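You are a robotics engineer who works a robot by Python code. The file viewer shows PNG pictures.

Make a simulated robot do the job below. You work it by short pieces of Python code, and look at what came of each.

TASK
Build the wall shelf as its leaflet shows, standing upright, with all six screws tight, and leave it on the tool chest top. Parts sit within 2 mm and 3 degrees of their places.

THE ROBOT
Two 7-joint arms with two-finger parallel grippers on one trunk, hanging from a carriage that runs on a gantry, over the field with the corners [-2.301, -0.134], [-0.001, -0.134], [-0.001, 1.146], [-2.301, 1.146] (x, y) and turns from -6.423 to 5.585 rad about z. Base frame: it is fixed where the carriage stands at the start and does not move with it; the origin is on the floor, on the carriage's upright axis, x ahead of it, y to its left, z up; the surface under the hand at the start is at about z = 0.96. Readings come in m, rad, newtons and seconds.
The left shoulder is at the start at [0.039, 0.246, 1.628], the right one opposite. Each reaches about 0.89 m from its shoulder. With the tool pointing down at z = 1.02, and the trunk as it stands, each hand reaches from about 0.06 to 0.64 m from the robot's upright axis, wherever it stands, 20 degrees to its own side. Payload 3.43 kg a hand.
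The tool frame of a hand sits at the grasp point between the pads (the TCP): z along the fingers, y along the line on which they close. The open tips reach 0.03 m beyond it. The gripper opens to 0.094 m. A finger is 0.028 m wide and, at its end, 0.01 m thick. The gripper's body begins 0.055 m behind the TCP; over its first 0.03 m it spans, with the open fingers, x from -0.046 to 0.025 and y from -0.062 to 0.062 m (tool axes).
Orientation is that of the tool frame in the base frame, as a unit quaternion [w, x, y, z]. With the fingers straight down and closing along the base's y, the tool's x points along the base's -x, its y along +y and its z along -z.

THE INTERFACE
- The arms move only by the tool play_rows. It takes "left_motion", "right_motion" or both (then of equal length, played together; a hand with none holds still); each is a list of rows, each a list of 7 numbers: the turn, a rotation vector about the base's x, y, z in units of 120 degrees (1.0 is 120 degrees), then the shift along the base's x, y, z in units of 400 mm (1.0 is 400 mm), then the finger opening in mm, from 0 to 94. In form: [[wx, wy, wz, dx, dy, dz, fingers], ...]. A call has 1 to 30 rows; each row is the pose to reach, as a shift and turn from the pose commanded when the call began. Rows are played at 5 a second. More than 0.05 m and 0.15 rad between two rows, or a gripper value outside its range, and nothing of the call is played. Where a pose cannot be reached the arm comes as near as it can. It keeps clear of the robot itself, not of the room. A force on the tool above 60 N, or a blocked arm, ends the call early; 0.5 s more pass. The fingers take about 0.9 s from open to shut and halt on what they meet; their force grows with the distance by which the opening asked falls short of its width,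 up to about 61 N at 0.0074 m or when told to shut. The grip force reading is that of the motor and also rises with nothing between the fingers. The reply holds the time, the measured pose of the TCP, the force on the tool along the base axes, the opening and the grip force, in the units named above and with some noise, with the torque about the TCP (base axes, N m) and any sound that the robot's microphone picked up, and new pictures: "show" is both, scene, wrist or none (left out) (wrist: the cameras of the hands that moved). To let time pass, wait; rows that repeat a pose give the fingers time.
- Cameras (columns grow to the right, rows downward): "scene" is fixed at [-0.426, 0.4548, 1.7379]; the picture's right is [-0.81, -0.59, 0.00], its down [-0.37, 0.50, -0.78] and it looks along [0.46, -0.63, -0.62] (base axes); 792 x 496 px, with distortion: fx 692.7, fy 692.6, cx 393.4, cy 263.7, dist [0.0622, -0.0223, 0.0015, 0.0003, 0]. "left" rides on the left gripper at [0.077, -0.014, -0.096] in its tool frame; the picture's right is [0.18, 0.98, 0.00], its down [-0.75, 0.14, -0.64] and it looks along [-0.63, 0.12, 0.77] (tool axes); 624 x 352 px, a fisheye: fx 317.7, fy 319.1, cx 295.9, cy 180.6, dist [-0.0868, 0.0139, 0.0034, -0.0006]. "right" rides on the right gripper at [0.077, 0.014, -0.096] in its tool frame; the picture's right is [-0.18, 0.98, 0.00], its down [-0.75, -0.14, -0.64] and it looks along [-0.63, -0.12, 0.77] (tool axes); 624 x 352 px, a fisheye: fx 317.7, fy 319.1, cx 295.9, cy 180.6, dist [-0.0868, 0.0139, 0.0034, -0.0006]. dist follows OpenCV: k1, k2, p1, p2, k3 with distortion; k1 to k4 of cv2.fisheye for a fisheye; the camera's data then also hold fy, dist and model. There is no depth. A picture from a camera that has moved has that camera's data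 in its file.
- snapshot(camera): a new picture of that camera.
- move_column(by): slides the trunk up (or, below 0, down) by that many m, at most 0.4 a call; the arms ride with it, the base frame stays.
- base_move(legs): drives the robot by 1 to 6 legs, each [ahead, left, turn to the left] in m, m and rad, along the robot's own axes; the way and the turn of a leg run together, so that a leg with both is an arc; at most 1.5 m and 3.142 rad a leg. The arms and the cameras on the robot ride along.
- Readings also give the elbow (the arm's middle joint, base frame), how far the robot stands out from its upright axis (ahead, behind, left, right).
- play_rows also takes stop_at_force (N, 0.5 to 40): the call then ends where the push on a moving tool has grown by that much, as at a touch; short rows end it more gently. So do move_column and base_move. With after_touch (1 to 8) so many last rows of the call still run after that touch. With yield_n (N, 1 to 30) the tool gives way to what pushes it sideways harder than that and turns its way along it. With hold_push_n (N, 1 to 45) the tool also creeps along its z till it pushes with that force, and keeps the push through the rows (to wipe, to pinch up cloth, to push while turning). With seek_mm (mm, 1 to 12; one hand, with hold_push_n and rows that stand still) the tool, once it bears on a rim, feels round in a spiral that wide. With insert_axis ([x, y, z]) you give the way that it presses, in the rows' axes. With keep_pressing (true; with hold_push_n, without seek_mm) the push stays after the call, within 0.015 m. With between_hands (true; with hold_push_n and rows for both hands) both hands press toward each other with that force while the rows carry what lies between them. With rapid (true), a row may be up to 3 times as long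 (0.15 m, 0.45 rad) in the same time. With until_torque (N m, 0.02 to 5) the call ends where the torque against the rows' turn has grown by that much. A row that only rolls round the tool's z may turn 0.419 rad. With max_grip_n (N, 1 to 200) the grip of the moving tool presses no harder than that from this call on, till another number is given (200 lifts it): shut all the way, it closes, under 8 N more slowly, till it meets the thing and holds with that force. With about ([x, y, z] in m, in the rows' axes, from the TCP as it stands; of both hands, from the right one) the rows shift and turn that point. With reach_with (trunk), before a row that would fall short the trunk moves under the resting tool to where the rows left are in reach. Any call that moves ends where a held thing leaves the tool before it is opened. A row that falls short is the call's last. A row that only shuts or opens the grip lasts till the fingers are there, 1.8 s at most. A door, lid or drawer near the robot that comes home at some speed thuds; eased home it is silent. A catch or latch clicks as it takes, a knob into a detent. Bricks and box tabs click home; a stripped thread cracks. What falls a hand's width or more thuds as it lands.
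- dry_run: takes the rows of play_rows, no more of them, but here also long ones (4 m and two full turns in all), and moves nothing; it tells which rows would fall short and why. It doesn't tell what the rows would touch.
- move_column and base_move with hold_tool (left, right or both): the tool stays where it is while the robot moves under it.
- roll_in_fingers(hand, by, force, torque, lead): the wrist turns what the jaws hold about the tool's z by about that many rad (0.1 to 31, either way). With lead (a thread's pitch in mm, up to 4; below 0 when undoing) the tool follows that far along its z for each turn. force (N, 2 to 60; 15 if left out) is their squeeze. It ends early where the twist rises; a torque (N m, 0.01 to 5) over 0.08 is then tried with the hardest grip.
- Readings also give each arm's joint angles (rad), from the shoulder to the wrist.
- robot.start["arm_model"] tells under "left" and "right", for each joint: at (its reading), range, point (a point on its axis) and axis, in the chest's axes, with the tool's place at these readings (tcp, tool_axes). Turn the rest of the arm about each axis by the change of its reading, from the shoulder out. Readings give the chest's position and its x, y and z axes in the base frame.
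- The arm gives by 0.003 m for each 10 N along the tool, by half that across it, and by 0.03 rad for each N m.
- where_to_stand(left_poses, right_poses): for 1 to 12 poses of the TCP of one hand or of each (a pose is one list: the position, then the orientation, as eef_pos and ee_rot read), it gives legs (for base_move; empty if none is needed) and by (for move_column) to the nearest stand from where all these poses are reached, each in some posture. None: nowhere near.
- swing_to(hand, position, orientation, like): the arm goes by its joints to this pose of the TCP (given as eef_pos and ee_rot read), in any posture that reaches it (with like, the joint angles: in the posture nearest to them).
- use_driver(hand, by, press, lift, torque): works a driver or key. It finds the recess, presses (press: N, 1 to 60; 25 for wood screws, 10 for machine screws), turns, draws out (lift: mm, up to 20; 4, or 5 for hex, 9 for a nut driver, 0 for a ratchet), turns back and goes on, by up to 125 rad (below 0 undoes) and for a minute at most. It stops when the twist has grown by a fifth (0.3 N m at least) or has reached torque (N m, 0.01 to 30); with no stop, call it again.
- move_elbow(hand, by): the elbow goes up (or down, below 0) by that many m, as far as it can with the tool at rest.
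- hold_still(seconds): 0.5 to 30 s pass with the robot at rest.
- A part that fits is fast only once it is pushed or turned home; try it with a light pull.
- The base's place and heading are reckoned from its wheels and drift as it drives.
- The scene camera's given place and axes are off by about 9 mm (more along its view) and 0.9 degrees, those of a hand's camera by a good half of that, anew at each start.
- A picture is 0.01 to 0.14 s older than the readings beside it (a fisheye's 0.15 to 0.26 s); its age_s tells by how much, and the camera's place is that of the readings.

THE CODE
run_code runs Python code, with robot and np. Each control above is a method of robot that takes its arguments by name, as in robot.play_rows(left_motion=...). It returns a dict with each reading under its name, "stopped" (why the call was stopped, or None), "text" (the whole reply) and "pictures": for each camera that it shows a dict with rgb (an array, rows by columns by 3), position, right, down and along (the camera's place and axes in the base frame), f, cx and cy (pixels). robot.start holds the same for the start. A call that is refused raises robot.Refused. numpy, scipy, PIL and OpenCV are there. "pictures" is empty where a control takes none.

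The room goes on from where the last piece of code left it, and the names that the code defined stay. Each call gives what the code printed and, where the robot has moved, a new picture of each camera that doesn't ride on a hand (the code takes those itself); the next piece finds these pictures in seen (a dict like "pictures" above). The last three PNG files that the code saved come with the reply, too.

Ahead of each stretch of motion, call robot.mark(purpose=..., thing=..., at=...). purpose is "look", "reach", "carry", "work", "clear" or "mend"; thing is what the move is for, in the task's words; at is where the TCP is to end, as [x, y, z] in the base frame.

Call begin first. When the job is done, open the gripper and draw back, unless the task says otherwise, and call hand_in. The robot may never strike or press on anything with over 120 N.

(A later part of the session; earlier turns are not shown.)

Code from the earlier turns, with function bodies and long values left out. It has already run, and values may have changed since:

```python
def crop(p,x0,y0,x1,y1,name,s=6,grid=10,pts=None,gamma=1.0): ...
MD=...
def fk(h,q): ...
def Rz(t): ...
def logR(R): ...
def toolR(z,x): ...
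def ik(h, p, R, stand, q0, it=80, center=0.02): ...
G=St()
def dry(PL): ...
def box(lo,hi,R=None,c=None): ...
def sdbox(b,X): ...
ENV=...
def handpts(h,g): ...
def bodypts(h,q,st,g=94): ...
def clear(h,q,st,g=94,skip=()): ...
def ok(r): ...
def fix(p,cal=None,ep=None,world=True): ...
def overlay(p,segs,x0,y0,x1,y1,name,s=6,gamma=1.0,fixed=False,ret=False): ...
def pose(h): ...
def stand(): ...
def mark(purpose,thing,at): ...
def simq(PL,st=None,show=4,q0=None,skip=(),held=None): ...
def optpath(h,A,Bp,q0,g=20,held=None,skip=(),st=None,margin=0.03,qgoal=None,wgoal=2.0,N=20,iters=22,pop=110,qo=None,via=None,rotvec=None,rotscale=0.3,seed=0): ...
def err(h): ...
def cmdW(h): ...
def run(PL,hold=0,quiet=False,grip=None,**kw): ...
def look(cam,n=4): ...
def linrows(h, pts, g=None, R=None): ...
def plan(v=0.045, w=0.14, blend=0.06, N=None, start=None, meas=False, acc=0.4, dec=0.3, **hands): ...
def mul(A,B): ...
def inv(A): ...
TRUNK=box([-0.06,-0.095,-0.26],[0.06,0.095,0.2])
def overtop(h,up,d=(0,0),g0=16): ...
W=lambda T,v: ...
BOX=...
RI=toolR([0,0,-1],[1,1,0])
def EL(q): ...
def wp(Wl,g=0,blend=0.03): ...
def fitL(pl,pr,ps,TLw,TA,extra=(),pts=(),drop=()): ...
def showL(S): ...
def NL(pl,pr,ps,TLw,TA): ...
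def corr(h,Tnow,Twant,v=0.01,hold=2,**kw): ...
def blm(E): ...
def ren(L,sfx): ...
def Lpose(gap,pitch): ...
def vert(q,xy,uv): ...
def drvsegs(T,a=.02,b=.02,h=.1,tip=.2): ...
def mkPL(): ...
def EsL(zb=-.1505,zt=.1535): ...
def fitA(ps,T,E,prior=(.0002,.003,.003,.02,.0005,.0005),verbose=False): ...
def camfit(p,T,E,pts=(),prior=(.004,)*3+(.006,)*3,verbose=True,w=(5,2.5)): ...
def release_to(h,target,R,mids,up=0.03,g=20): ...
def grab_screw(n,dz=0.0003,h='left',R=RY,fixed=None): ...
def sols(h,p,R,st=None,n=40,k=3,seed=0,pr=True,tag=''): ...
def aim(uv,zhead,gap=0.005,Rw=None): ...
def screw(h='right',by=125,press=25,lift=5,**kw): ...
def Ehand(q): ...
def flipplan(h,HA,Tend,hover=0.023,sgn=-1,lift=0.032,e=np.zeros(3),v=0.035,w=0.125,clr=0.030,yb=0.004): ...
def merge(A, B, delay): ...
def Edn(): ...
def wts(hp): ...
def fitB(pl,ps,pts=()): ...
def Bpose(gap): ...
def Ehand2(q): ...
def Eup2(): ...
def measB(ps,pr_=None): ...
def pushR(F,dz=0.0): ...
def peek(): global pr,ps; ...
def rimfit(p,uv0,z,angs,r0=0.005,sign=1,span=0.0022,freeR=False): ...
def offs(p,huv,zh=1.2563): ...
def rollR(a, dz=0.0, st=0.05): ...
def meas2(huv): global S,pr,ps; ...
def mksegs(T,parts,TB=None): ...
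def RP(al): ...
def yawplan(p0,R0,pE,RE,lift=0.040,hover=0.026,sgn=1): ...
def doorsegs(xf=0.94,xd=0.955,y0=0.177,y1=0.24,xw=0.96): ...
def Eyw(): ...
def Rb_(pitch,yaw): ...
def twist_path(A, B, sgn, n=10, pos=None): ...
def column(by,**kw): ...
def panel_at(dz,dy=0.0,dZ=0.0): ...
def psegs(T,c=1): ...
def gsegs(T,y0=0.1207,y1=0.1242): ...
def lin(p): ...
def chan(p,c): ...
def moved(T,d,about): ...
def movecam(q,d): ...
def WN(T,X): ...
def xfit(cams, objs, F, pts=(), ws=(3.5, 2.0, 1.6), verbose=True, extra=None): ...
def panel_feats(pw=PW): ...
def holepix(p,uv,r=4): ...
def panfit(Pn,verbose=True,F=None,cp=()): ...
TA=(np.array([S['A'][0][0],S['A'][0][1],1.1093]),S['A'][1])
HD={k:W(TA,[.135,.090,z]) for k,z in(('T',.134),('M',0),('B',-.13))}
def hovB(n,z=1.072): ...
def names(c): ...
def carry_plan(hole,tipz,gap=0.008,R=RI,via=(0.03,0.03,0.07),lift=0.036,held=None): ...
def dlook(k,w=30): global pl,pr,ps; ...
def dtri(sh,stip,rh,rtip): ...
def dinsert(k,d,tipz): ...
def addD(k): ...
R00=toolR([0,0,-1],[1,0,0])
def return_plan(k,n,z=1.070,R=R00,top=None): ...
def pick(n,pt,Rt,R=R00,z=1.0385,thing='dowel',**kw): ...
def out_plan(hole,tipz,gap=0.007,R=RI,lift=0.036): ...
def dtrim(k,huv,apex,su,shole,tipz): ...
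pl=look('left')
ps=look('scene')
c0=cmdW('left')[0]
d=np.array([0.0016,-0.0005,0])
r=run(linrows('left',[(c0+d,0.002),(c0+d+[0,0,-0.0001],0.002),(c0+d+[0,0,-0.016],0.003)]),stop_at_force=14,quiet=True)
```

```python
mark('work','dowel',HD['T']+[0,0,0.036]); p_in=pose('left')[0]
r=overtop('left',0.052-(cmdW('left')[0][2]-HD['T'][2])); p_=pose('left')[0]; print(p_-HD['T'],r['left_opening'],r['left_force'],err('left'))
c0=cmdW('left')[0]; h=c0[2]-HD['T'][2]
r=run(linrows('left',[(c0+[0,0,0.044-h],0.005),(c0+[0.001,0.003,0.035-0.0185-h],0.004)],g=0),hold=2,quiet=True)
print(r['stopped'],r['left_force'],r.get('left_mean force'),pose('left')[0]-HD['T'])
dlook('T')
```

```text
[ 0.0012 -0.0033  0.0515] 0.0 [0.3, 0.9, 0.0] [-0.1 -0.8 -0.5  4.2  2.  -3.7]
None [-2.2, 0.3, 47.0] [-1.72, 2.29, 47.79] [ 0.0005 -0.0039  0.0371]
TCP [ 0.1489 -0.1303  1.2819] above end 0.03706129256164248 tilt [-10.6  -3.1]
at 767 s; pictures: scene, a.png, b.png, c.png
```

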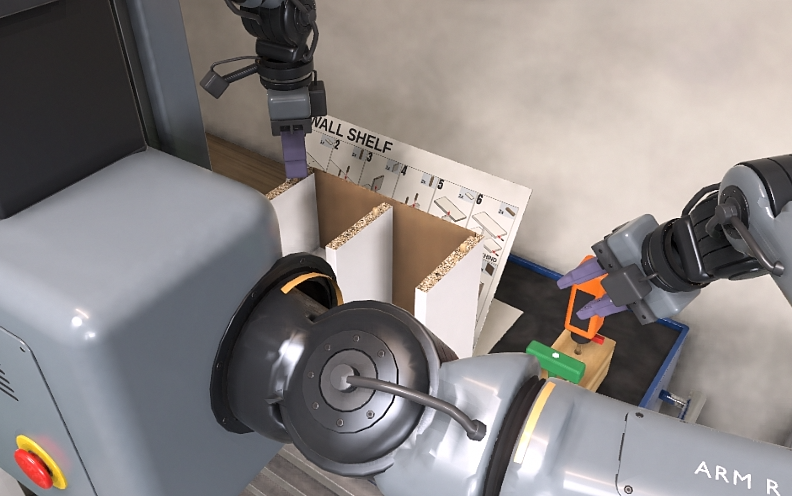

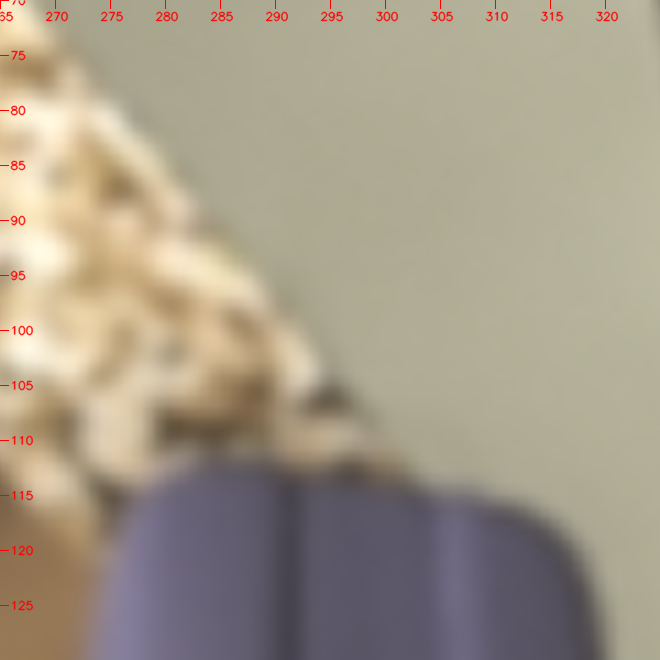

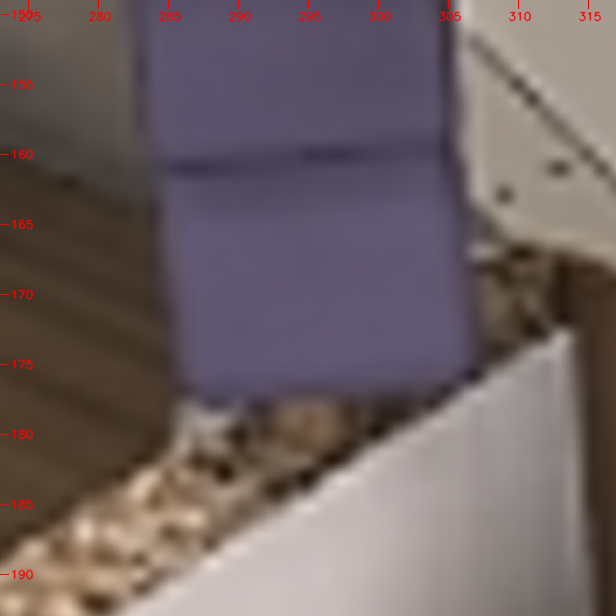

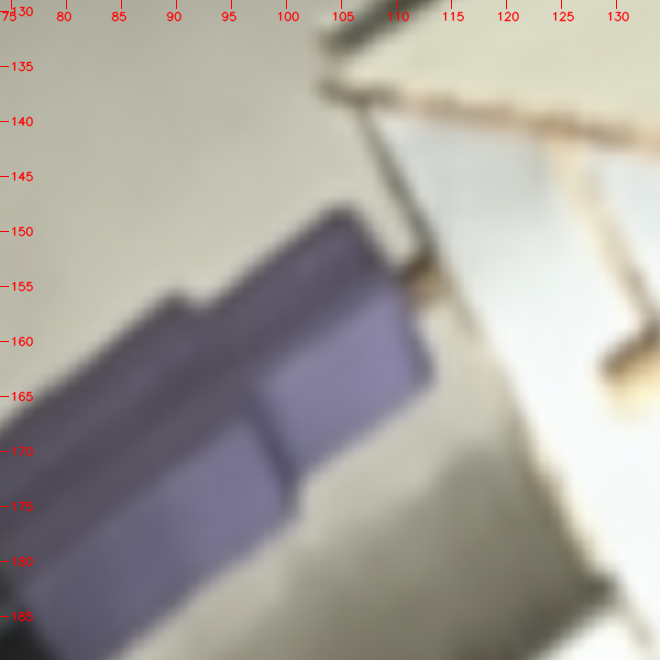

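```python
for k,b in ENV.items(): print(k,[np.round(x,3).tolist() for x in b] if not isinstance(b,dict) else b)
print(G.r['text']); print(stand()); print(BOX)
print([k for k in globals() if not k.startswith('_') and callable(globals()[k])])
```

```text
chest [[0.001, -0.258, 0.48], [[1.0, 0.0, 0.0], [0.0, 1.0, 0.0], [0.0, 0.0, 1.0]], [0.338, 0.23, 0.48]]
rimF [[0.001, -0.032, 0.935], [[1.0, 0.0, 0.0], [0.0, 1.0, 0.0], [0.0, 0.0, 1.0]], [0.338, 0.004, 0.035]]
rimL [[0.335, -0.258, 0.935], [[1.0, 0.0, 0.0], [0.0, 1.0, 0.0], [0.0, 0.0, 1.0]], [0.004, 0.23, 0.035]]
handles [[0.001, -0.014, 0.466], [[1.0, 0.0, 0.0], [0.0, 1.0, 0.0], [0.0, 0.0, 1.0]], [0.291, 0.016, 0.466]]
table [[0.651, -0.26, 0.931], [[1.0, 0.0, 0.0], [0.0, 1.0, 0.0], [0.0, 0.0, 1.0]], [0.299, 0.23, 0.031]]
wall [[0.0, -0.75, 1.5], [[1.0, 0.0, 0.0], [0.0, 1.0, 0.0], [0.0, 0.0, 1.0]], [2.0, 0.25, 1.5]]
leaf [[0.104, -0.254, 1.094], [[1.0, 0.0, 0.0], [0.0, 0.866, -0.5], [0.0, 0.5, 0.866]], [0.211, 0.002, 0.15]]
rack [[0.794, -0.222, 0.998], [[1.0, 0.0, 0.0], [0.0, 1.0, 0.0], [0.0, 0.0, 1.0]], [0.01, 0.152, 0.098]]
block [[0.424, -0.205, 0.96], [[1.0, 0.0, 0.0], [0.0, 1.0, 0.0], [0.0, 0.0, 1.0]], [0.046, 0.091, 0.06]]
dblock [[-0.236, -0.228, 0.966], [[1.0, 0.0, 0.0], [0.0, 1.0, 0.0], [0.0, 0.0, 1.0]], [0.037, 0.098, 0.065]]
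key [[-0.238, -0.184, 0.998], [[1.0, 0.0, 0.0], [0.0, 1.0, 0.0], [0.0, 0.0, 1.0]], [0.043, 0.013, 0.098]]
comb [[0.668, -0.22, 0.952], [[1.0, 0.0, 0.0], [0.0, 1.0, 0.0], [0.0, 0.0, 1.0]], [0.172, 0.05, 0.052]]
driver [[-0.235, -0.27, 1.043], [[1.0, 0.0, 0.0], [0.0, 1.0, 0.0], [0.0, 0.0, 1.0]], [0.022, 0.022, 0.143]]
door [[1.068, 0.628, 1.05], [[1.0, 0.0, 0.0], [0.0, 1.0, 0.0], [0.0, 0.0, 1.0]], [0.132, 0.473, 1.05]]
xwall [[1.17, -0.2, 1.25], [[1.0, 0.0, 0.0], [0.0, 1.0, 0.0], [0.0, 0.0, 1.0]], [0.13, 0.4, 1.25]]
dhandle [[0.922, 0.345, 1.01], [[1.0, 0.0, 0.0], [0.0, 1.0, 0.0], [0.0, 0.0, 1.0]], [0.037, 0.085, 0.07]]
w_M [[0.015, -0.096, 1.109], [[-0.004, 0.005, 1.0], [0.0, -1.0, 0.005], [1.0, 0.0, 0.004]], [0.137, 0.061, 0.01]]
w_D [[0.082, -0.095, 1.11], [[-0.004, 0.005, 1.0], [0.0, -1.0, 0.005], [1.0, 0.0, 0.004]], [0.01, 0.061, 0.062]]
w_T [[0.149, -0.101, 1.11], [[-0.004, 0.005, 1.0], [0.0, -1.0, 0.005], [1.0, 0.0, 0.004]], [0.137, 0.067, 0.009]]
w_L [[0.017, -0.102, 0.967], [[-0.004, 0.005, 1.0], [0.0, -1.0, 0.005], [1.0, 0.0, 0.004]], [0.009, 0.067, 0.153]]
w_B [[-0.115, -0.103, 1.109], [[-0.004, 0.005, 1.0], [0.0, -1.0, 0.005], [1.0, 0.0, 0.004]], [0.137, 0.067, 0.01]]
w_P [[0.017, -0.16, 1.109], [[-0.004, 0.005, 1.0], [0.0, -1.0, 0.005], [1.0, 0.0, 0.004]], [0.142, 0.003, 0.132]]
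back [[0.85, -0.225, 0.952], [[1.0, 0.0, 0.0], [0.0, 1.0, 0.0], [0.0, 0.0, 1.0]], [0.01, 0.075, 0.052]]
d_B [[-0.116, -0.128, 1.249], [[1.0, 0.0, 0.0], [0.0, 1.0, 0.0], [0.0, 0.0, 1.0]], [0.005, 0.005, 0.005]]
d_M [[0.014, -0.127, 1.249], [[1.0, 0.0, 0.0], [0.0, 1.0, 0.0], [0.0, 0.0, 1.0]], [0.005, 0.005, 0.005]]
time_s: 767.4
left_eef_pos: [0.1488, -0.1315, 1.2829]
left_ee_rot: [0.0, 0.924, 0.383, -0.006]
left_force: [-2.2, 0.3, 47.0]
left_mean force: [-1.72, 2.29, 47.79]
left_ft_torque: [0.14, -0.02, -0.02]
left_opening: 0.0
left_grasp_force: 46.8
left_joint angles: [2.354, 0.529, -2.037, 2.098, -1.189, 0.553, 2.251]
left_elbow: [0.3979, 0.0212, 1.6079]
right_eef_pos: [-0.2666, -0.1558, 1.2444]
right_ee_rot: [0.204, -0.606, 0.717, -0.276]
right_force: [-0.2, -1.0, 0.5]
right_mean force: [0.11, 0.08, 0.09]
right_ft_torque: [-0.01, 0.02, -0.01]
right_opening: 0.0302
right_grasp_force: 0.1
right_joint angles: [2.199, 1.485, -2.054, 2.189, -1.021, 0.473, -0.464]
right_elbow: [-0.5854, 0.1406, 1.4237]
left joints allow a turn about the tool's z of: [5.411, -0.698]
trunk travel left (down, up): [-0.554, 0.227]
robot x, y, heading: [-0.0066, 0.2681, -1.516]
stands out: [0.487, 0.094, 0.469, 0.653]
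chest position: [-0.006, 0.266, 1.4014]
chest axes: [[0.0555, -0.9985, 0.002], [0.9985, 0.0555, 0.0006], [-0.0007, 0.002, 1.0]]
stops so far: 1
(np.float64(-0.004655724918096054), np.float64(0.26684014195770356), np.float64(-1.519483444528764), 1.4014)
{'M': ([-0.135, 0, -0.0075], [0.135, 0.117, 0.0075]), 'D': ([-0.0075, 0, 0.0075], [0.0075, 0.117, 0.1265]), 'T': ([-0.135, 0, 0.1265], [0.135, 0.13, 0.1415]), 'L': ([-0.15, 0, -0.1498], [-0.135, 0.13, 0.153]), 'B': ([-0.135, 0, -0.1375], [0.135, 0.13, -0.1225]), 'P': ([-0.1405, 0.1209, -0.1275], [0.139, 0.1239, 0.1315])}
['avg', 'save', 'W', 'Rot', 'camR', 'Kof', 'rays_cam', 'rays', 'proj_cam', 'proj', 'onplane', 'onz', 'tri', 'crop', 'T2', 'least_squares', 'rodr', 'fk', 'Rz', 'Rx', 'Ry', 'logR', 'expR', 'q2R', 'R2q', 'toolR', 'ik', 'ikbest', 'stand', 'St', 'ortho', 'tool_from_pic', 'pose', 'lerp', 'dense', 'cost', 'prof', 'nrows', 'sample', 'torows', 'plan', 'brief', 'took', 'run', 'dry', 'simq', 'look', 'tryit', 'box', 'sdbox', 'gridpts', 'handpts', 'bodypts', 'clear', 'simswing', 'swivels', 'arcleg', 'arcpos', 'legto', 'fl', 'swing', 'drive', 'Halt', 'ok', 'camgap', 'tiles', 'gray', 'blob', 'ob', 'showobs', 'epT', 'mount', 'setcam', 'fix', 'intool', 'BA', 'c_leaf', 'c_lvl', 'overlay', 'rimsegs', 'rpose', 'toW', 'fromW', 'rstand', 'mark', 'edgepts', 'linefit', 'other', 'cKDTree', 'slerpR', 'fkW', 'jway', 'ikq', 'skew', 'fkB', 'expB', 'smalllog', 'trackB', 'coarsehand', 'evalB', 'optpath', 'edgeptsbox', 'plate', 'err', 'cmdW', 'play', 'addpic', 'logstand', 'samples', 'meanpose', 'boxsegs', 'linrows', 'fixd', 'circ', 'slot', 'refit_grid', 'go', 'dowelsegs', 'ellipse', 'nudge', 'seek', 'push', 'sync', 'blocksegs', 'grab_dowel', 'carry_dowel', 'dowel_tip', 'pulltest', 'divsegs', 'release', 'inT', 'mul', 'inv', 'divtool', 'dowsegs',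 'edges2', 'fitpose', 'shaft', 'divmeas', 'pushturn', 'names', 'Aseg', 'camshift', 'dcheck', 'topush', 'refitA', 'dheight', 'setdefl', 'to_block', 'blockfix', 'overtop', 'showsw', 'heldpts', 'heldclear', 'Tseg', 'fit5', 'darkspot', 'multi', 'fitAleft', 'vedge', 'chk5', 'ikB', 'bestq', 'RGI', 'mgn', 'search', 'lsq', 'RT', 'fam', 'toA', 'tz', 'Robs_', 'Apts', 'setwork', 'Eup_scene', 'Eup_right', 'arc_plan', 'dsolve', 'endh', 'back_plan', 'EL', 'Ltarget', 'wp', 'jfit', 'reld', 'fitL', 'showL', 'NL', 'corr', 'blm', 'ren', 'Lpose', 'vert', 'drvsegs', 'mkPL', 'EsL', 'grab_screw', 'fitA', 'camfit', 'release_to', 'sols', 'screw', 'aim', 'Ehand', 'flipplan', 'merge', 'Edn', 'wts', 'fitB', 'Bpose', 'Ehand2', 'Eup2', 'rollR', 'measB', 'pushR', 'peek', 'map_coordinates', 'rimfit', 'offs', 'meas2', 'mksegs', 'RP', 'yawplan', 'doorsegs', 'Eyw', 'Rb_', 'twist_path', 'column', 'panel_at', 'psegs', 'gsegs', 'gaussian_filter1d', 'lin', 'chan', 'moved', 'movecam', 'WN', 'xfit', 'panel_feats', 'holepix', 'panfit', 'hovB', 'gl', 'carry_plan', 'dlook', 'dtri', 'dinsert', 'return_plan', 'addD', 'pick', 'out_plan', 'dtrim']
at 767 s; pictures: none, as the robot has not moved
```

```python
print(MD['left']['rng'].T, MD['right']['rng'].T)
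st=stand()
for al in (0.6,0.75,0.9,1.05,1.2):
    for y in (-0.10,-0.13,-0.16):
        res=sols('left',[0.7935,y,1.072],RP(al),st,n=14,pr=False)
        if not res: print(al,y,'none'); continue
        mg,q,el=res[0]; k,d,_=clear('left',q,st,40); print(al,y,'mg%.2f'%mg,q.round(2),el.round(2),k,round(d,3))
```

```text
[[-1.1519 -0.4014 -2.5656  0.0349 -1.4661 -2.0071 -3.002 ]
 [ 2.9671  2.5656  2.5656  2.5133  1.4661  2.0071  3.002 ]] [[-1.1519 -0.4014 -2.5656  0.0349 -1.4661 -2.0071 -3.002 ]
 [ 2.9671  2.5656  2.5656  2.5133  1.4661  2.0071  3.002 ]]
0.6 -0.1 mg0.93 [ 0.57  1.64 -1.48  1.13  0.36  0.52 -1.42] [0.58 0.25 1.4 ] rack 0.01
0.6 -0.13 mg0.98 [ 0.73  1.58 -1.53  1.08  0.23  0.53 -1.49] [0.58 0.24 1.38] rack -0.011
0.6 -0.16 mg0.99 [ 0.56  1.52 -1.24  1.02  0.09  0.54 -1.57] [0.58 0.22 1.37] rack -0.022
0.75 -0.1 mg0.90 [ 0.8   1.66 -1.52  1.17 -0.04  0.53 -1.62] [0.58 0.26 1.4 ] rack 0.01
0.75 -0.13 mg0.97 [ 0.81  1.59 -1.44  1.1  -0.14  0.53 -1.67] [0.58 0.24 1.39] rack -0.005
0.75 -0.16 mg0.98 [ 0.83  1.51 -1.36  1.01 -0.25  0.52 -1.74] [0.58 0.22 1.37] rack -0.009
0.9 -0.1 mg0.93 [ 0.86  1.63 -1.4   1.13 -0.41  0.5  -1.79] [0.58 0.25 1.4 ] rack 0.01
0.9 -0.13 mg0.95 [ 0.9   1.55 -1.35  1.04 -0.51  0.48 -1.86] [0.58 0.22 1.38] rack 0.003
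0.9 -0.16 mg0.85 [ 0.98  1.45 -1.34  0.92 -0.61  0.47 -1.93] [0.58 0.19 1.37] rack -0.009
1.05 -0.1 mg0.71 [ 1.43  1.55 -1.81  1.03 -0.75  0.43 -1.96] [0.58 0.22 1.39] rack 0.01
1.05 -0.13 mg0.70 [ 1.41  1.46 -1.79  0.93 -0.76  0.45 -1.96] [0.58 0.19 1.38] rack 0.007
1.05 -0.16 mg0.68 [ 1.4   1.36 -1.77  0.8  -0.78  0.48 -1.97] [0.57 0.16 1.38] rack 0.001
1.2 -0.1 mg0.48 [ 1.46  1.44 -1.78  0.88 -0.98  0.38 -2.07] [0.58 0.18 1.39] rack 0.01
1.2 -0.13 mg0.53 [ 1.56  1.34 -1.96  0.78 -0.93  0.46 -2.01] [0.57 0.15 1.39] rack 0.01
1.2 -0.16 mg0.45 [ 1.43  1.18 -1.79  0.52 -1.02  0.49 -2.12] [0.55 0.1  1.37] rack 0.01
at 767 s; pictures: none, as the robot has not moved
```

```python
BOX['R']=([0.135,0,-0.1498],[0.150,0.13,0.153])
Rr=np.array([[-1,0,0],[0,0,1],[0,1,0]],float).T; TRK=(np.array([0.7935,-0.072,0.9655])-Rr@[0.1425,0,0.153],Rr)
CR=np.array([0.1425,0.065,0.0016])
def gL(al,s,d): return mul(inv(TRK),(np.array([0.7935,-0.072-s,1.0955-d]),RP(al)))
def gR(Z,d=0.028): return (np.array([0.1425,d,Z]),toolR([0,1,0],[0,0,-1]))
def Thand(phi,c):
    R=Rz(phi)@TA[1]; return (np.array(c)-R@CR,R)
print(W(TA,CR))
for al in (0.75,1.05):
  for phi in (0,0.35,0.7,1.05,1.57):
    T=Thand(phi,[0.03,-0.10,1.32]); L_=mul(T,gL(al,0.055,0.024)); R_=mul(T,gR(-0.04))
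    print('al',al,'phi',phi); sols('left',*L_,n=16,k=2,tag=' L'); 
    if al==0.75: sols('right',*R_,n=16,k=2,tag=' R')
sols('right',*mul(TA,gR(-0.04)),n=30,tag='final');
```

```text
[ 0.0159 -0.1021  1.2518]
al 0.75 phi 0
 L  mg0.47 [ 1.53  0.77 -1.57  1.59 -0.96  1.54 -0.98] el[ 0.47 -0.01  1.39] | mg0.46 [ 1.59  0.85 -1.77  1.67 -0.14  1.54 -0.33] el[0.49 0.   1.4 ] 
 R none
al 0.75 phi 0.35
 L  mg0.54 [ 0.92  1.03 -0.86  1.97 -0.76  1.1  -0.56] el[0.53 0.09 1.3 ] | mg0.51 [ 1.65  1.13 -1.9   2.    0.07  1.15 -0.19] el[0.55 0.08 1.41] 
 R none
al 0.75 phi 0.7
 L  mg0.21 [ 0.22  0.83 -0.01  2.3  -0.99  0.66 -0.46] el[0.5  0.17 1.18] | mg0.19 [ 0.34  1.2  -0.38  2.32 -0.47  0.72 -0.36] el[0.56 0.18 1.29] 
 R none
al 0.75 phi 1.05
 L none
 R none
al 0.75 phi 1.57
 L none
 R  mg0.33 [ 0.5   0.67 -0.39  2.19 -0.86  0.3  -0.46] el[-0.44  0.05  1.18] | mg0.30 [ 0.89  1.   -1.    2.21 -0.31  0.37 -0.31] el[-0.51  0.03  1.29] 
al 1.05 phi 0
 L  mg0.17 [ 1.57  0.68 -1.82  1.52  0.2   1.83 -0.05] el[ 0.45 -0.03  1.39] | mg0.17 [ 1.75  0.63 -1.98  1.51 -0.33  1.84 -0.64] el[ 0.43 -0.04  1.44] 
al 1.05 phi 0.35
 L  mg0.56 [ 1.55  0.97 -1.69  1.83 -0.29  1.45 -0.42] el[0.52 0.04 1.39] | mg0.39 [ 1.3   0.88 -1.24  1.75 -1.08  1.38 -0.94] el[0.5  0.02 1.35] 
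al 1.05 phi 0.7
 L  mg0.40 [ 0.56  0.92 -0.39  2.11 -1.01  0.95 -0.58] el[0.51 0.12 1.23] | mg0.37 [ 0.91  1.19 -0.97  2.15 -0.47  1.03 -0.41] el[0.55 0.13 1.32] 
al 1.05 phi 1.05
 L  mg0.06 [ 0.09  0.83  0.06  2.45 -0.91  0.57 -0.4 ] el[0.5  0.2  1.18] | mg0.05 [ 0.15  1.24 -0.26  2.46 -0.4   0.6  -0.34] el[0.56 0.21 1.29] 
al 1.05 phi 1.57
 L none
final  mg0.04 [-0.11  0.05 -1.4   2.47  1.42 -0.03 -2.4 ] el[-0.24  0.25  1.06] | mg0.03 [-0.54 -0.09 -1.14  2.49  0.89  0.03 -2.44] el[-0.2   0.38  1.11] | mg0.02 [-0.99 -0.35 -0.93  2.5   0.3   0.07 -2.51] el[-0.12  0.47  1.22]
at 767 s; pictures: none, as the robot has not moved
```

```python
def gR(Z,d=0.026,be=0.0,sg=1): return (np.array([0.1425,d,Z]),toolR([0,np.cos(be),np.sin(be)],[0,0,-sg]))
ENV['w_R']=box(BOX['R'][0],BOX['R'][1],TA[1],TA[0]); addD('T')
for dz in (0,0.1):
  st=stand(); st=(st[0],st[1],st[2],st[3]+dz)
  for Z in (-0.045,-0.07):
    for be in (0,0.3,0.5,0.7):
      for sg in (1,):
        res=sols('right',*mul(TA,gR(Z,0.024,be,sg)),st,n=14,pr=False)
        if not res: print(dz,Z,be,'none'); continue
        mg,q,el=res[0]; k,d,_=clear('right',q,st,30); print(dz,Z,be,sg,'mg%.2f'%mg,q.round(2),el.round(2),k,round(d,3))
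ENV.pop('w_R');
```

```text
0 -0.045 0 1 mg0.02 [-0.12  0.06 -1.41  2.49  1.41 -0.01 -2.41] [-0.24  0.25  1.06] w_R 0.007
0 -0.045 0.3 none
0 -0.045 0.5 none
0 -0.045 0.7 none
0 -0.07 0 none
0 -0.07 0.3 none
0 -0.07 0.5 none
0 -0.07 0.7 none
0.1 -0.045 0 1 mg0.24 [-0.42  0.15 -1.12  2.27  1.06  0.11 -2.04] [-0.28  0.34  1.19] w_R 0.007
0.1 -0.045 0.3 1 mg0.13 [-0.21  0.48 -1.25  2.38  1.04 -0.11 -1.84] [-0.38  0.26  1.19] w_R 0.007
0.1 -0.045 0.5 1 mg0.10 [ 0.26  0.71 -1.66  2.41  1.2  -0.22 -1.6 ] [-0.44  0.14  1.23] w_R 0.007
0.1 -0.045 0.7 1 mg0.09 [ 0.87  0.74 -2.27  2.41  1.37 -0.27 -1.32] [-0.45  0.01  1.31] w_B -0.001
0.1 -0.07 0 1 mg0.18 [-0.5   0.19 -1.03  2.33  0.97  0.1  -2.03] [-0.29  0.36  1.2 ] w_R 0.007
0.1 -0.07 0.3 1 mg0.09 [-0.26  0.56 -1.18  2.42  1.   -0.1  -1.8 ] [-0.41  0.27  1.21] w_R 0.007
0.1 -0.07 0.5 1 mg0.08 [ 0.49  0.77 -1.93  2.44  1.38 -0.22 -1.53] [-0.46  0.09  1.26] w_R 0.007
0.1 -0.07 0.7 1 mg0.07 [ 0.92  0.82 -2.33  2.44  1.36 -0.22 -1.27] [-0.47  0.02  1.33] w_B -0.002
at 767 s; pictures: none, as the robot has not moved
```

```python
ENV['w_R']=box(BOX['R'][0],BOX['R'][1],TA[1],TA[0])
s0=stand()
for dy,dz in ((0,0),(0,0.1),(0,0.22),(0.1,0),(0.15,0),(0.1,0.1)):
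  st=(s0[0],s0[1]+dy,s0[2],s0[3]+dz)
  for Z,be in ((-0.04,0),(0.04,0),(0.04,0.3),(0.07,0.4)):
        res=sols('right',*mul(TA,gR(Z,0.024,be)),st,n=12,pr=False)
        if not res: print(dy,dz,Z,be,'none'); continue
        mg,q,el=res[0]; k,d,_=clear('right',q,st,30); pts=ik('right',*mul(TA,gR(Z,0.024,be)),st,q,5,0)[3]; print(dy,dz,Z,be,'mg%.2f'%mg,q.round(2),el.round(2),'wrist',pts[5].round(2),k,round(d,3))
ENV.pop('w_R');
```

```text
0 0 -0.04 0 mg0.04 [-0.11  0.05 -1.42  2.47  1.42 -0.01 -2.41] [-0.24  0.25  1.06] wrist [-0.03  0.13  1.25] w_R 0.007
0 0 0.04 0 mg0.15 [-0.5  -0.25 -1.24  2.26  0.95  0.14 -2.45] [-0.14  0.36  1.11] wrist [0.05 0.13 1.25] w_R 0.007
0 0 0.04 0.3 mg0.11 [ 0.01  0.06 -1.46  2.4   1.31 -0.27 -2.3 ] [-0.24  0.21  1.06] wrist [-0.    0.12  1.25] w_R 0.007
0 0 0.07 0.4 mg0.15 [ 0.08  0.06 -1.47  2.36  1.28 -0.36 -2.23] [-0.23  0.18  1.06] wrist [0.01 0.11 1.25] w_R 0.007
0 0.1 -0.04 0 mg0.25 [-0.4   0.14 -1.14  2.26  1.08  0.11 -2.05] [-0.27  0.33  1.18] wrist [-0.03  0.13  1.25] w_R 0.007
0 0.1 0.04 0 mg0.26 [-0.53 -0.14 -1.08  2.07  0.88  0.24 -2.15] [-0.18  0.37  1.21] wrist [0.05 0.13 1.25] w_R 0.007
0 0.1 0.04 0.3 mg0.30 [-0.07  0.22 -1.39  2.19  1.16 -0.13 -1.93] [-0.29  0.23  1.16] wrist [-0.    0.12  1.25] w_R 0.007
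0 0.1 0.07 0.4 mg0.35 [-0.02  0.22 -1.42  2.16  1.1  -0.19 -1.89] [-0.29  0.21  1.16] wrist [0.01 0.11 1.25] w_R 0.007
0 0.22 -0.04 0 mg0.46 [-0.56  0.06 -0.85  1.93  0.8   0.32 -1.78] [-0.25  0.38  1.32] wrist [-0.03  0.13  1.25] w_R 0.007
0 0.22 0.04 0 mg0.31 [-0.44 -0.09 -1.    1.73  0.95  0.35 -1.79] [-0.2   0.34  1.31] wrist [0.05 0.13 1.25] w_R 0.007
0 0.22 0.04 0.3 mg0.50 [-0.46  0.1  -0.93  1.89  0.62  0.21 -1.79] [-0.27  0.35  1.31] wrist [-0.    0.12  1.25] w_R 0.007
0 0.22 0.07 0.4 mg0.50 [-0.41  0.1  -0.95  1.87  0.55  0.17 -1.79] [-0.26  0.33  1.3 ] wrist [0.01 0.11 1.25] w_R 0.007
0.1 0 -0.04 0 mg0.18 [-0.22 -0.15 -0.93  2.34  0.95 -0.24 -2.32] [-0.18  0.37  1.07] wrist [-0.03  0.13  1.25] w_R 0.007
0.1 0 0.04 0 mg0.06 [-0.23 -0.34 -1.    2.13  0.94 -0.1  -2.36] [-0.11  0.38  1.09] wrist [0.05 0.13 1.25] w_R 0.007
0.1 0 0.04 0.3 mg0.27 [ 0.23  0.1  -1.23  2.25  1.18 -0.53 -2.04] [-0.25  0.23  1.07] wrist [-0.    0.12  1.25] w_R 0.007
0.1 0 0.07 0.4 mg0.30 [ 0.28  0.11 -1.24  2.21  1.08 -0.59 -1.93] [-0.25  0.21  1.08] wrist [0.01 0.11 1.25] w_R 0.007
0.15 0 -0.04 0 mg0.24 [-0.08 -0.16 -0.82  2.23  0.91 -0.34 -2.24] [-0.17  0.37  1.07] wrist [-0.03  0.13  1.25] w_R 0.007
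0.15 0 0.04 0 mg0.12 [ 0.26 -0.14 -1.14  1.98  1.35 -0.37 -2.14] [-0.17  0.27  1.08] wrist [0.05 0.13 1.25] w_R 0.007
0.15 0 0.04 0.3 mg0.37 [ 0.29  0.12 -1.11  2.15  1.03 -0.61 -1.88] [-0.25  0.25  1.08] wrist [-0.    0.12  1.25] w_R 0.007
0.15 0 0.07 0.4 mg0.41 [ 0.42  0.17 -1.2   2.11  0.99 -0.67 -1.71] [-0.27  0.22  1.1 ] wrist [0.01 0.11 1.25] w_R 0.007
0.1 0.1 -0.04 0 mg0.39 [-0.15  0.1  -0.99  2.13  1.05 -0.13 -1.94] [-0.26  0.35  1.16] wrist [-0.03  0.13  1.25] w_R 0.007
0.1 0.1 0.04 0 mg0.18 [ 0.05 -0.04 -1.21  1.9   1.29 -0.15 -1.92] [-0.21  0.29  1.16] wrist [0.05 0.13 1.25] w_R 0.007
0.1 0.1 0.04 0.3 mg0.45 [ 0.1   0.21 -1.2   2.06  1.01 -0.32 -1.75] [-0.29  0.27  1.17] wrist [-0.    0.12  1.25] w_R 0.007
0.1 0.1 0.07 0.4 mg0.48 [ 0.14  0.21 -1.22  2.03  0.92 -0.35 -1.68] [-0.29  0.25  1.17] wrist [0.01 0.11 1.25] w_R 0.007
at 767 s; pictures: none, as the robot has not moved
```

```python
print(TRUNK)
CS=fix(ps)['position']
def vis(X,st,qs):
    out=[]; Rb=Rz(st[2]); o=np.array([st[0],st[1],st[3]])
    for x in X:
        L=CS+np.outer(np.linspace(0.05,0.97,60),x-CS); d=sdbox(TRUNK,(L-o)@Rb).min()
        for h,q in qs.items():
            B_,r,_,_=bodypts(h,q,st,15); pts=fk(h,q)[2]@Rb.T+o; B_=np.vstack([B_,pts[1]]); r=np.r_[r,0.085]
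            d=min(d,(np.linalg.norm(L[:,None]-B_[None],axis=2)-r[None]).min())
        out.append(d)
    return np.array(out)
Xv=WN(TA,[[.15,0,-.15],[.15,.13,-.15],[.15,0,-.03],[.15,.13,0],[.15,0,.153],[.15,.13,.153],[0,0,-.13]])
s0=stand()
for dy,dz,dh in ((0.08,0.05,0),(0.1,0.08,0),(0.13,0.05,0),(0.13,0.1,0),(0.16,0.08,0),(0.16,0.14,0),(0.2,0.1,0)):
  st=(s0[0],s0[1]+dy,s0[2]+dh,s0[3]+dz)
  for Z,be in ((0.04,0.35),(-0.04,0.2)):
        res=sols('right',*mul(TA,gR(Z,0.024,be)),st,n=10,pr=False)
        if not res: print(dy,dz,Z,be,'none'); continue
        mg,q,el=res[0]; B_,r,_,_=bodypts('right',q,st,15); dt=(sdbox(TRUNK,(B_-[st[0],st[1],st[3]])@Rz(st[2]))-r)[:-6].min()
        print(dy,dz,Z,be,'mg%.2f'%mg,q.round(2),'trunk %.3f'%dt,'vis',vis(Xv,st,{'right':q}).round(2))
```

```text
(array([ 0.  ,  0.  , -0.03]), array([[1., 0., 0.],
       [0., 1., 0.],
       [0., 0., 1.]]), array([0.06 , 0.095, 0.23 ]))
0.08 0.05 0.04 0.35 mg0.29 [ 0.13  0.21 -1.25  2.22  1.06 -0.42 -1.88] trunk 0.022 vis [ 0.02  0.06  0.01  0.05  0.02  0.05 -0.01]
0.08 0.05 -0.04 0.2 mg0.17 [ 0.02  0.31 -1.17  2.35  1.13 -0.36 -1.94] trunk 0.016 vis [ 0.02  0.06  0.    0.04  0.04  0.05 -0.01]
0.1 0.08 0.04 0.35 mg0.39 [ 0.12  0.24 -1.2   2.13  0.97 -0.38 -1.75] trunk 0.039 vis [ 0.02  0.06  0.01  0.04  0.02  0.04 -0.  ]
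0.1 0.08 -0.04 0.2 mg0.27 [ 0.02  0.34 -1.11  2.24  1.05 -0.34 -1.8 ] trunk 0.034 vis [ 0.02  0.06  0.    0.04  0.02  0.04 -0.  ]
0.13 0.05 0.04 0.35 mg0.38 [ 0.2   0.21 -1.14  2.13  0.93 -0.49 -1.75] trunk 0.066 vis [0.06 0.1  0.02 0.07 0.02 0.05 0.03]
0.13 0.05 -0.04 0.2 mg0.26 [ 0.1   0.3  -1.06  2.25  1.03 -0.45 -1.82] trunk 0.061 vis [0.04 0.1  0.   0.04 0.06 0.07 0.02]
0.13 0.1 0.04 0.35 mg0.48 [ 0.14  0.24 -1.13  2.03  0.88 -0.37 -1.64] trunk 0.066 vis [0.03 0.07 0.02 0.05 0.02 0.04 0.01]
0.13 0.1 -0.04 0.2 mg0.37 [ 0.04  0.34 -1.05  2.14  0.96 -0.34 -1.69] trunk 0.061 vis [0.03 0.07 0.   0.04 0.02 0.04 0.01]
0.16 0.08 0.04 0.35 mg0.50 [ 0.2   0.22 -1.07  2.01  0.82 -0.44 -1.61] trunk 0.087 vis [0.07 0.1  0.02 0.07 0.02 0.05 0.04]
0.16 0.08 -0.04 0.2 mg0.39 [ 0.11  0.31 -0.99  2.12  0.91 -0.42 -1.67] trunk 0.085 vis [0.04 0.1  0.   0.04 0.05 0.07 0.02]
0.16 0.14 0.04 0.35 mg0.63 [ 0.15  0.23 -1.07  1.88  0.78 -0.29 -1.51] trunk 0.089 vis [0.04 0.07 0.02 0.05 0.01 0.03 0.03]
0.16 0.14 -0.04 0.2 mg0.53 [ 0.06  0.32 -0.99  1.98  0.87 -0.28 -1.55] trunk 0.090 vis [0.04 0.07 0.   0.04 0.01 0.03 0.02]
0.2 0.1 0.04 0.35 mg0.62 [ 0.25  0.22 -1.02  1.88  0.72 -0.41 -1.49] trunk 0.117 vis [0.07 0.11 0.02 0.07 0.02 0.05 0.06]
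0.2 0.1 -0.04 0.2 mg0.52 [ 0.16  0.3  -0.93  1.99  0.81 -0.4  -1.54] trunk 0.116 vis [0.04 0.11 0.   0.04 0.06 0.07 0.02]
at 767 s; pictures: none, as the robot has not moved
```

```python
ST2=(s0[0]-0.008,s0[1]+0.16,s0[2],s0[3]+0.10)
GRr=gR(0.04,0.024,0.35)
for al,s_ in ((0.9,0.05),(1.05,0.06)):
  for phi,c in ((0,[0.016,-0.08,1.315]),(0.25,[0.03,-0.06,1.315]),(0.5,[0.03,-0.05,1.315]),(0.75,[0.04,-0.04,1.315])):
    T=Thand(phi,c); print('al',al,'phi',phi); sols('left',*mul(T,gL(al,s_,0.024)),ST2,n=10,k=1,tag=' L')
    if al==0.9: sols('right',*mul(T,GRr),ST2,n=10,k=1,tag=' R')
for k in 'TMB':
    for h in ('left','right'):
        sols(h,HD[k]+[0,0,0.046],RI if h=='left' else Rz(2.3)@R00,ST2,n=10,k=1,tag=k+' '+h)
```

```text
al 0.9 phi 0
 L none
 R  mg0.40 [ 0.24  0.18 -1.13  2.12  0.94 -0.53 -1.76] el[-0.28  0.28  1.18] 
al 0.9 phi 0.25
 L  mg0.26 [ 1.53  0.55 -1.95  1.11 -0.56  1.74 -0.94] el[0.4  0.1  1.48] 
 R  mg0.30 [ 0.67  0.5  -1.55  2.22  0.96 -0.65 -1.31] el[-0.38  0.17  1.26] 
al 0.9 phi 0.5
 L  mg0.46 [ 1.19  0.8  -1.33  1.42 -1.    1.28 -1.1 ] el[0.47 0.17 1.41] 
 R  mg0.23 [ 0.75  0.73 -1.52  2.28  0.55 -0.5  -0.93] el[-0.45  0.18  1.3 ] 
al 0.9 phi 0.75
 L  mg0.70 [ 0.82  1.04 -1.02  1.81 -0.6   0.98 -0.72] el[0.52 0.26 1.38] 
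 R  mg0.28 [-0.09 -0.05 -0.13  2.23 -1.04 -0.37 -1.11] el[-0.24  0.37  1.16] 
al 1.05 phi 0
 L none
al 1.05 phi 0.25
 L  mg0.12 [ 1.54  0.44 -2.05  1.01 -0.36  1.89 -0.81] el[0.37 0.09 1.48] 
al 1.05 phi 0.5
 L  mg0.50 [ 1.42  0.69 -1.69  1.31 -0.88  1.5  -1.12] el[0.44 0.13 1.46] 
al 1.05 phi 0.75
 L  mg0.54 [ 0.92  0.9  -1.02  1.65 -0.93  1.09 -0.94] el[0.49 0.22 1.37] 
T left  mg0.33 [ 2.05  0.28 -2.2   1.47 -1.13  0.51  1.88] el[0.32 0.1  1.64] 
T right none
M left  mg0.21 [ 1.94 -0.01 -2.04  1.21 -1.26  0.51  1.95] el[0.22 0.08 1.61] 
M right  mg0.15 [ 1.9   0.01 -1.97  1.2  -1.32  0.45  2.07] el[-0.21  0.05  1.6 ] 
B left none
B right  mg0.27 [ 2.02  0.32 -2.13  1.51 -1.19  0.45  2.05] el[-0.32  0.07  1.63]
at 767 s; pictures: none, as the robot has not moved
```

```python
best=[]
qL0=np.array([1.19,0.8,-1.33,1.42,-1.,1.28,-1.1]); qR0=np.array([0.4,0.4,-1.2,2.1,0.6,-0.5,-1.2])
for al in (0.8,0.9):
 for be in (0.15,0.35):
  for phi in (0.4,0.55,0.7):
   for cx in (0.03,0.08):
    for cy in (-0.06,-0.11):
        T=Thand(phi,[cx,cy,1.315]); a=ik('left',*mul(T,gL(al,0.045,0.024)),ST2,qL0,60); b=ik('right',*mul(T,gR(0.04,0.024,be)),ST2,qR0,60)
        if a[1]<0.002 and b[1]<0.002: best.append((min(a[2],b[2]),al,be,phi,cx,cy,a[0].round(2),b[0].round(2)))
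best.sort(key=lambda a:-a[0])
for b in best[:10]: print(b)
for al,s_ in ((0.8,0.04),(0.8,0.05),(0.9,0.045),(0.9,0.055)):
    P=mul(TRK,gL(al,s_,0.024)); X,r=handpts('left',40); X=X@P[1].T+P[0]; m=np.abs(X[:,0]-0.7935)<0.0095+r; print(al,s_,(sdbox(box([0.786,-0.373,0.9655],[0.801,-0.072,1.0955]),X[m])-r[m]).min())
```

```text
(np.float64(0.4751565955819408), 0.8, 0.35, 0.7, 0.08, -0.11, array([ 0.99,  0.96, -1.12,  1.51, -0.7 ,  1.13, -0.81]), array([ 0.58,  0.58, -1.04,  2.04, -0.06, -0.25, -0.77]))
(np.float64(0.4751565955819408), 0.9, 0.35, 0.7, 0.08, -0.11, array([ 1.14,  0.92, -1.3 ,  1.42, -0.73,  1.25, -0.87]), array([ 0.58,  0.58, -1.04,  2.04, -0.06, -0.25, -0.77]))
(np.float64(0.45176259354224957), 0.8, 0.35, 0.55, 0.08, -0.11, array([ 1.27,  0.85, -1.47,  1.29, -0.72,  1.37, -0.91]), array([ 0.53,  0.5 , -1.07,  2.06,  0.12, -0.42, -0.91]))
(np.float64(0.45176259354224957), 0.9, 0.35, 0.55, 0.08, -0.11, array([ 1.39,  0.79, -1.67,  1.23, -0.61,  1.51, -0.87]), array([ 0.53,  0.5 , -1.07,  2.06,  0.12, -0.42, -0.91]))
(np.float64(0.4373587249522042), 0.8, 0.15, 0.55, 0.08, -0.11, array([ 1.27,  0.85, -1.47,  1.29, -0.72,  1.37, -0.91]), array([ 0.48,  0.4 , -1.14,  2.08,  0.43, -0.56, -1.16]))
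(np.float64(0.4373587249522042), 0.9, 0.15, 0.55, 0.08, -0.11, array([ 1.39,  0.79, -1.67,  1.23, -0.61,  1.51, -0.87]), array([ 0.48,  0.4 , -1.14,  2.08,  0.43, -0.56, -1.16]))
(np.float64(0.4265169619403162), 0.8, 0.15, 0.7, 0.08, -0.11, array([ 0.99,  0.96, -1.12,  1.51, -0.7 ,  1.13, -0.81]), array([ 0.51,  0.51, -1.08,  2.09,  0.18, -0.45, -0.95]))
(np.float64(0.4265169619403162), 0.9, 0.15, 0.7, 0.08, -0.11, array([ 1.14,  0.92, -1.3 ,  1.42, -0.73,  1.25, -0.87]), array([ 0.51,  0.51, -1.08,  2.09,  0.18, -0.45, -0.95]))
(np.float64(0.4115844938091864), 0.8, 0.35, 0.7, 0.03, -0.11, array([ 0.95,  0.88, -1.07,  1.56, -0.68,  1.  , -0.77]), array([ 0.56,  0.73, -1.  ,  2.1 , -0.06, -0.18, -0.71]))
(np.float64(0.4115844938091864), 0.9, 0.35, 0.7, 0.03, -0.11, array([ 1.07,  0.85, -1.21,  1.47, -0.72,  1.13, -0.82]), array([ 0.56,  0.73, -1.  ,  2.1 , -0.06, -0.18, -0.71]))
0.8 0.04 0.006010156777540396
0.8 0.05 0.0010293866693062634
0.9 0.045 0.006416076602636753
0.9 0.055 0.003588940084670783
at 767 s; pictures: none, as the robot has not moved
```

```python
AL=0.9; GL=gL(AL,0.042,0.024); Pg=mul(TRK,GL); hov=(Pg[0]-0.085*Pg[1][:,2],Pg[1]); print(Pg[0],hov[0])
rs=sols('left',*hov,n=20,k=3,tag='hover')
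A0=(np.r_[cmdW('left')[0][:2]-[0.001,0.003],HD['T'][2]+0.07],cmdW('left')[1]); q0=ik('left',*A0,stand(),G.r['left_joint angles'],20,0)[0]
print(logR(hov[1]@A0[1].T))
Wl=optpath('left',A0,hov,q0,g=36,qgoal=np.array([0.9,1.55,-1.35,1.15,-0.5,0.48,-1.8]),wgoal=0.5,skip=('d_T',))
PL=plan(left=[(A0[0],A0[1],0,0.012,0.025)]+wp(Wl,40)); print(len(PL['left'][1])); simq(PL,show=2); dry(PL)
```

```text
[ 0.7935 -0.114   1.0715] [ 0.7935 -0.0612  1.1381]
hover  mg0.76 [ 1.07  1.8  -1.45  1.27 -0.6   0.5  -1.88] el[0.58 0.3  1.43] | mg0.69 [ 0.41  1.87 -1.12  1.32 -0.2   0.57 -1.58] el[0.57 0.27 1.47] | mg0.53 [-0.37  2.04 -0.96  1.28  0.55  0.51 -1.05] el[0.56 0.19 1.52] 
[-0.3245 -0.7834 -2.2475]
opt cost 8.85 min clear 0.024 q end [ 1.79  1.79 -1.88  1.2  -0.9   0.37 -2.1 ]
26
left
  1 [ 0.15  -0.128  1.299] e0.000 mg0.25 [ 2.39  0.52 -2.02  2.08 -1.22  0.6   2.24] el[0.4  0.03 1.62] d_T 0.014 oth0.33 cg0.158 
  3 [ 0.175 -0.134  1.304] e0.000 mg0.29 [ 2.43  0.66 -2.05  2.15 -1.18  0.52  2.1 ] el[0.44 0.05 1.61] d_T 0.020 oth0.36 cg0.165 
  5 [ 0.224 -0.144  1.283] e0.000 mg0.25 [ 2.44  0.94 -2.14  2.26 -1.09  0.31  1.78] el[0.51 0.1  1.56] w_T 0.034 oth0.38 cg0.177 
  7 [ 0.279 -0.16   1.255] e0.000 mg0.23 [ 2.43  1.23 -2.24  2.29 -1.01  0.13  1.34] el[0.56 0.15 1.49] w_T 0.089 oth0.38 cg0.184 
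  9 [ 0.341 -0.175  1.219] e0.000 mg0.23 [ 2.39  1.51 -2.33  2.23 -0.9   0.02  0.78] el[0.58 0.21 1.42] leaf 0.091 oth0.38 cg0.184 
  11 [ 0.405 -0.171  1.183] e0.000 mg0.20 [ 2.36  1.77 -2.37  2.14 -0.81  0.03  0.21] el[0.58 0.27 1.35] leaf 0.107 oth0.38 cg0.184 
  13 [ 0.471 -0.146  1.157] e0.000 mg0.26 [ 2.3   1.98 -2.31  2.03 -0.81  0.14 -0.32] el[0.56 0.33 1.31] block 0.094 oth0.38 cg0.188 
  15 [ 0.539 -0.116  1.143] e0.000 mg0.37 [ 2.2   2.06 -2.2   1.89 -0.83  0.27 -0.75] el[0.55 0.35 1.31] block 0.099 oth0.38 cg0.190 
  17 [ 0.605 -0.094  1.137] e0.000 mg0.46 [ 2.11  2.04 -2.1   1.74 -0.86  0.35 -1.12] el[0.55 0.36 1.32] comb 0.113 oth0.38 cg0.189 
  19 [ 0.666 -0.079  1.136] e0.000 mg0.54 [ 2.01  1.98 -2.02  1.58 -0.89  0.38 -1.44] el[0.56 0.35 1.34] rack 0.076 oth0.38 cg0.185 
  21 [ 0.724 -0.07   1.137] e0.000 mg0.56 [ 1.92  1.9  -1.95  1.42 -0.91  0.38 -1.75] el[0.57 0.33 1.36] rack 0.036 oth0.38 cg0.181 
  23 [ 0.775 -0.063  1.138] e0.000 mg0.55 [ 1.84  1.82 -1.9   1.26 -0.91  0.37 -2.01] el[0.58 0.31 1.38] rack 0.007 oth0.38 cg0.177 
  25 [ 0.794 -0.061  1.138] e0.000 mg0.56 [ 1.81  1.8  -1.89  1.2  -0.91  0.36 -2.11] el[0.58 0.3  1.38] rack 0.014 oth0.38 cg0.176 
26 rows; dry: every row is in reach
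at 767 s; pictures: scene
```

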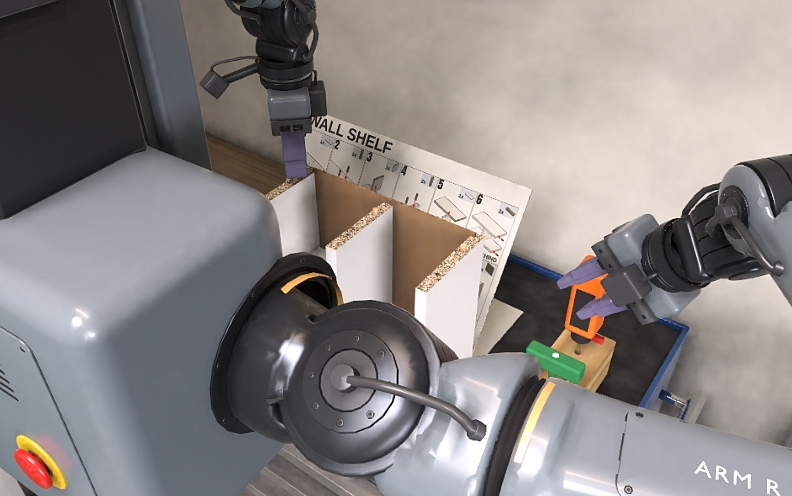

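```python
c0=cmdW('left')[0]; z0=pose('left')[0][2]
r=ok(run(linrows('left',[(c0+[0.0003,0.0003,-0.0022],0.003)],g=0),hold=2,quiet=True)); print(r.get('left_mean force'),'sank',z0-pose('left')[0][2])
hov=(Pg[0]-0.10*Pg[1][:,2],Pg[1]); dh=hov[0]-Wl[-1][0]; n=len(Wl)
Wl2=[(p+dh*((i+1)/n)+[0,0,0.02*np.sin(np.pi*(i+1)/n)],R) for i,(p,R) in enumerate(Wl)]
PL=plan(left=[(A0[0],A0[1],0,0.012,0.025)]+wp(Wl2,40)); simq(PL,show=4)
```

```text
[-0.4, -3.68, 50.43] sank 0.000928075517091953
left
  3 [ 0.174 -0.133  1.309] e0.000 mg0.30 [ 2.45  0.65 -2.06  2.15 -1.17  0.54  2.11] el[0.44 0.05 1.61] d_T 0.024 oth0.36 cg0.163 
  7 [ 0.277 -0.157  1.273] e0.000 mg0.22 [ 2.49  1.21 -2.24  2.29 -1.04  0.18  1.38] el[0.56 0.15 1.5 ] w_T 0.087 oth0.38 cg0.183 
  11 [ 0.403 -0.167  1.209] e0.000 mg0.22 [ 2.46  1.8  -2.35  2.17 -0.94  0.04  0.26] el[0.58 0.27 1.34] leaf 0.119 oth0.38 cg0.185 
  15 [ 0.538 -0.11   1.167] e0.000 mg0.42 [ 2.3   2.11 -2.15  1.92 -0.98  0.24 -0.75] el[0.54 0.36 1.29] block 0.118 oth0.38 cg0.190 
  19 [ 0.665 -0.071  1.154] e0.000 mg0.44 [ 2.11  2.03 -1.99  1.6  -1.03  0.34 -1.48] el[0.56 0.35 1.33] rack 0.092 oth0.38 cg0.185 
  23 [ 0.775 -0.054  1.15 ] e0.000 mg0.45 [ 1.93  1.86 -1.89  1.28 -1.02  0.32 -2.06] el[0.57 0.32 1.37] rack 0.022 oth0.38 cg0.178 
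  25 [ 0.794 -0.052  1.15 ] e0.000 mg0.46 [ 1.9   1.83 -1.88  1.21 -1.01  0.32 -2.16] el[0.58 0.31 1.37] rack 0.026 oth0.38 cg0.177
at 768 s; pictures: scene
```

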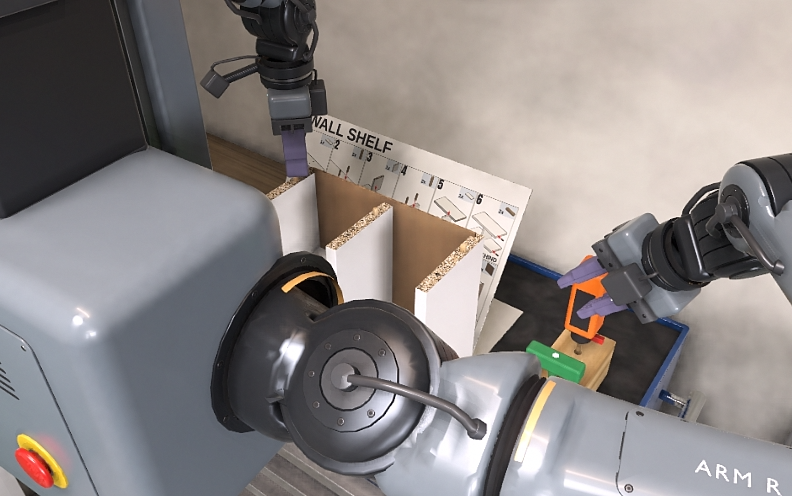

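```python
mark('reach','right side',Pg[0]); r=ok(run(PL,quiet=True,hold=1)); print(err('left'),r['left_joint angles'],r['left_opening'])
pl=look('left'); ps=look('scene'); pr=look('right')
overlay(pl,mksegs(TRK,['R']),150,0,450,200,'a.png',s=4)
crop(pr,90,125,200,200,'c.png',s=9,grid=10)
crop(ps,260,150,500,280,'b.png',s=5,grid=20)
```

```text
[-0.4  2.2  0.8  0.  -5.9 -2.5] [1.642, 1.82, -1.733, 1.244, -0.902, 0.38, -2.084] 0.0398
at 774 s; pictures: scene, a.png, c.png, b.png
```

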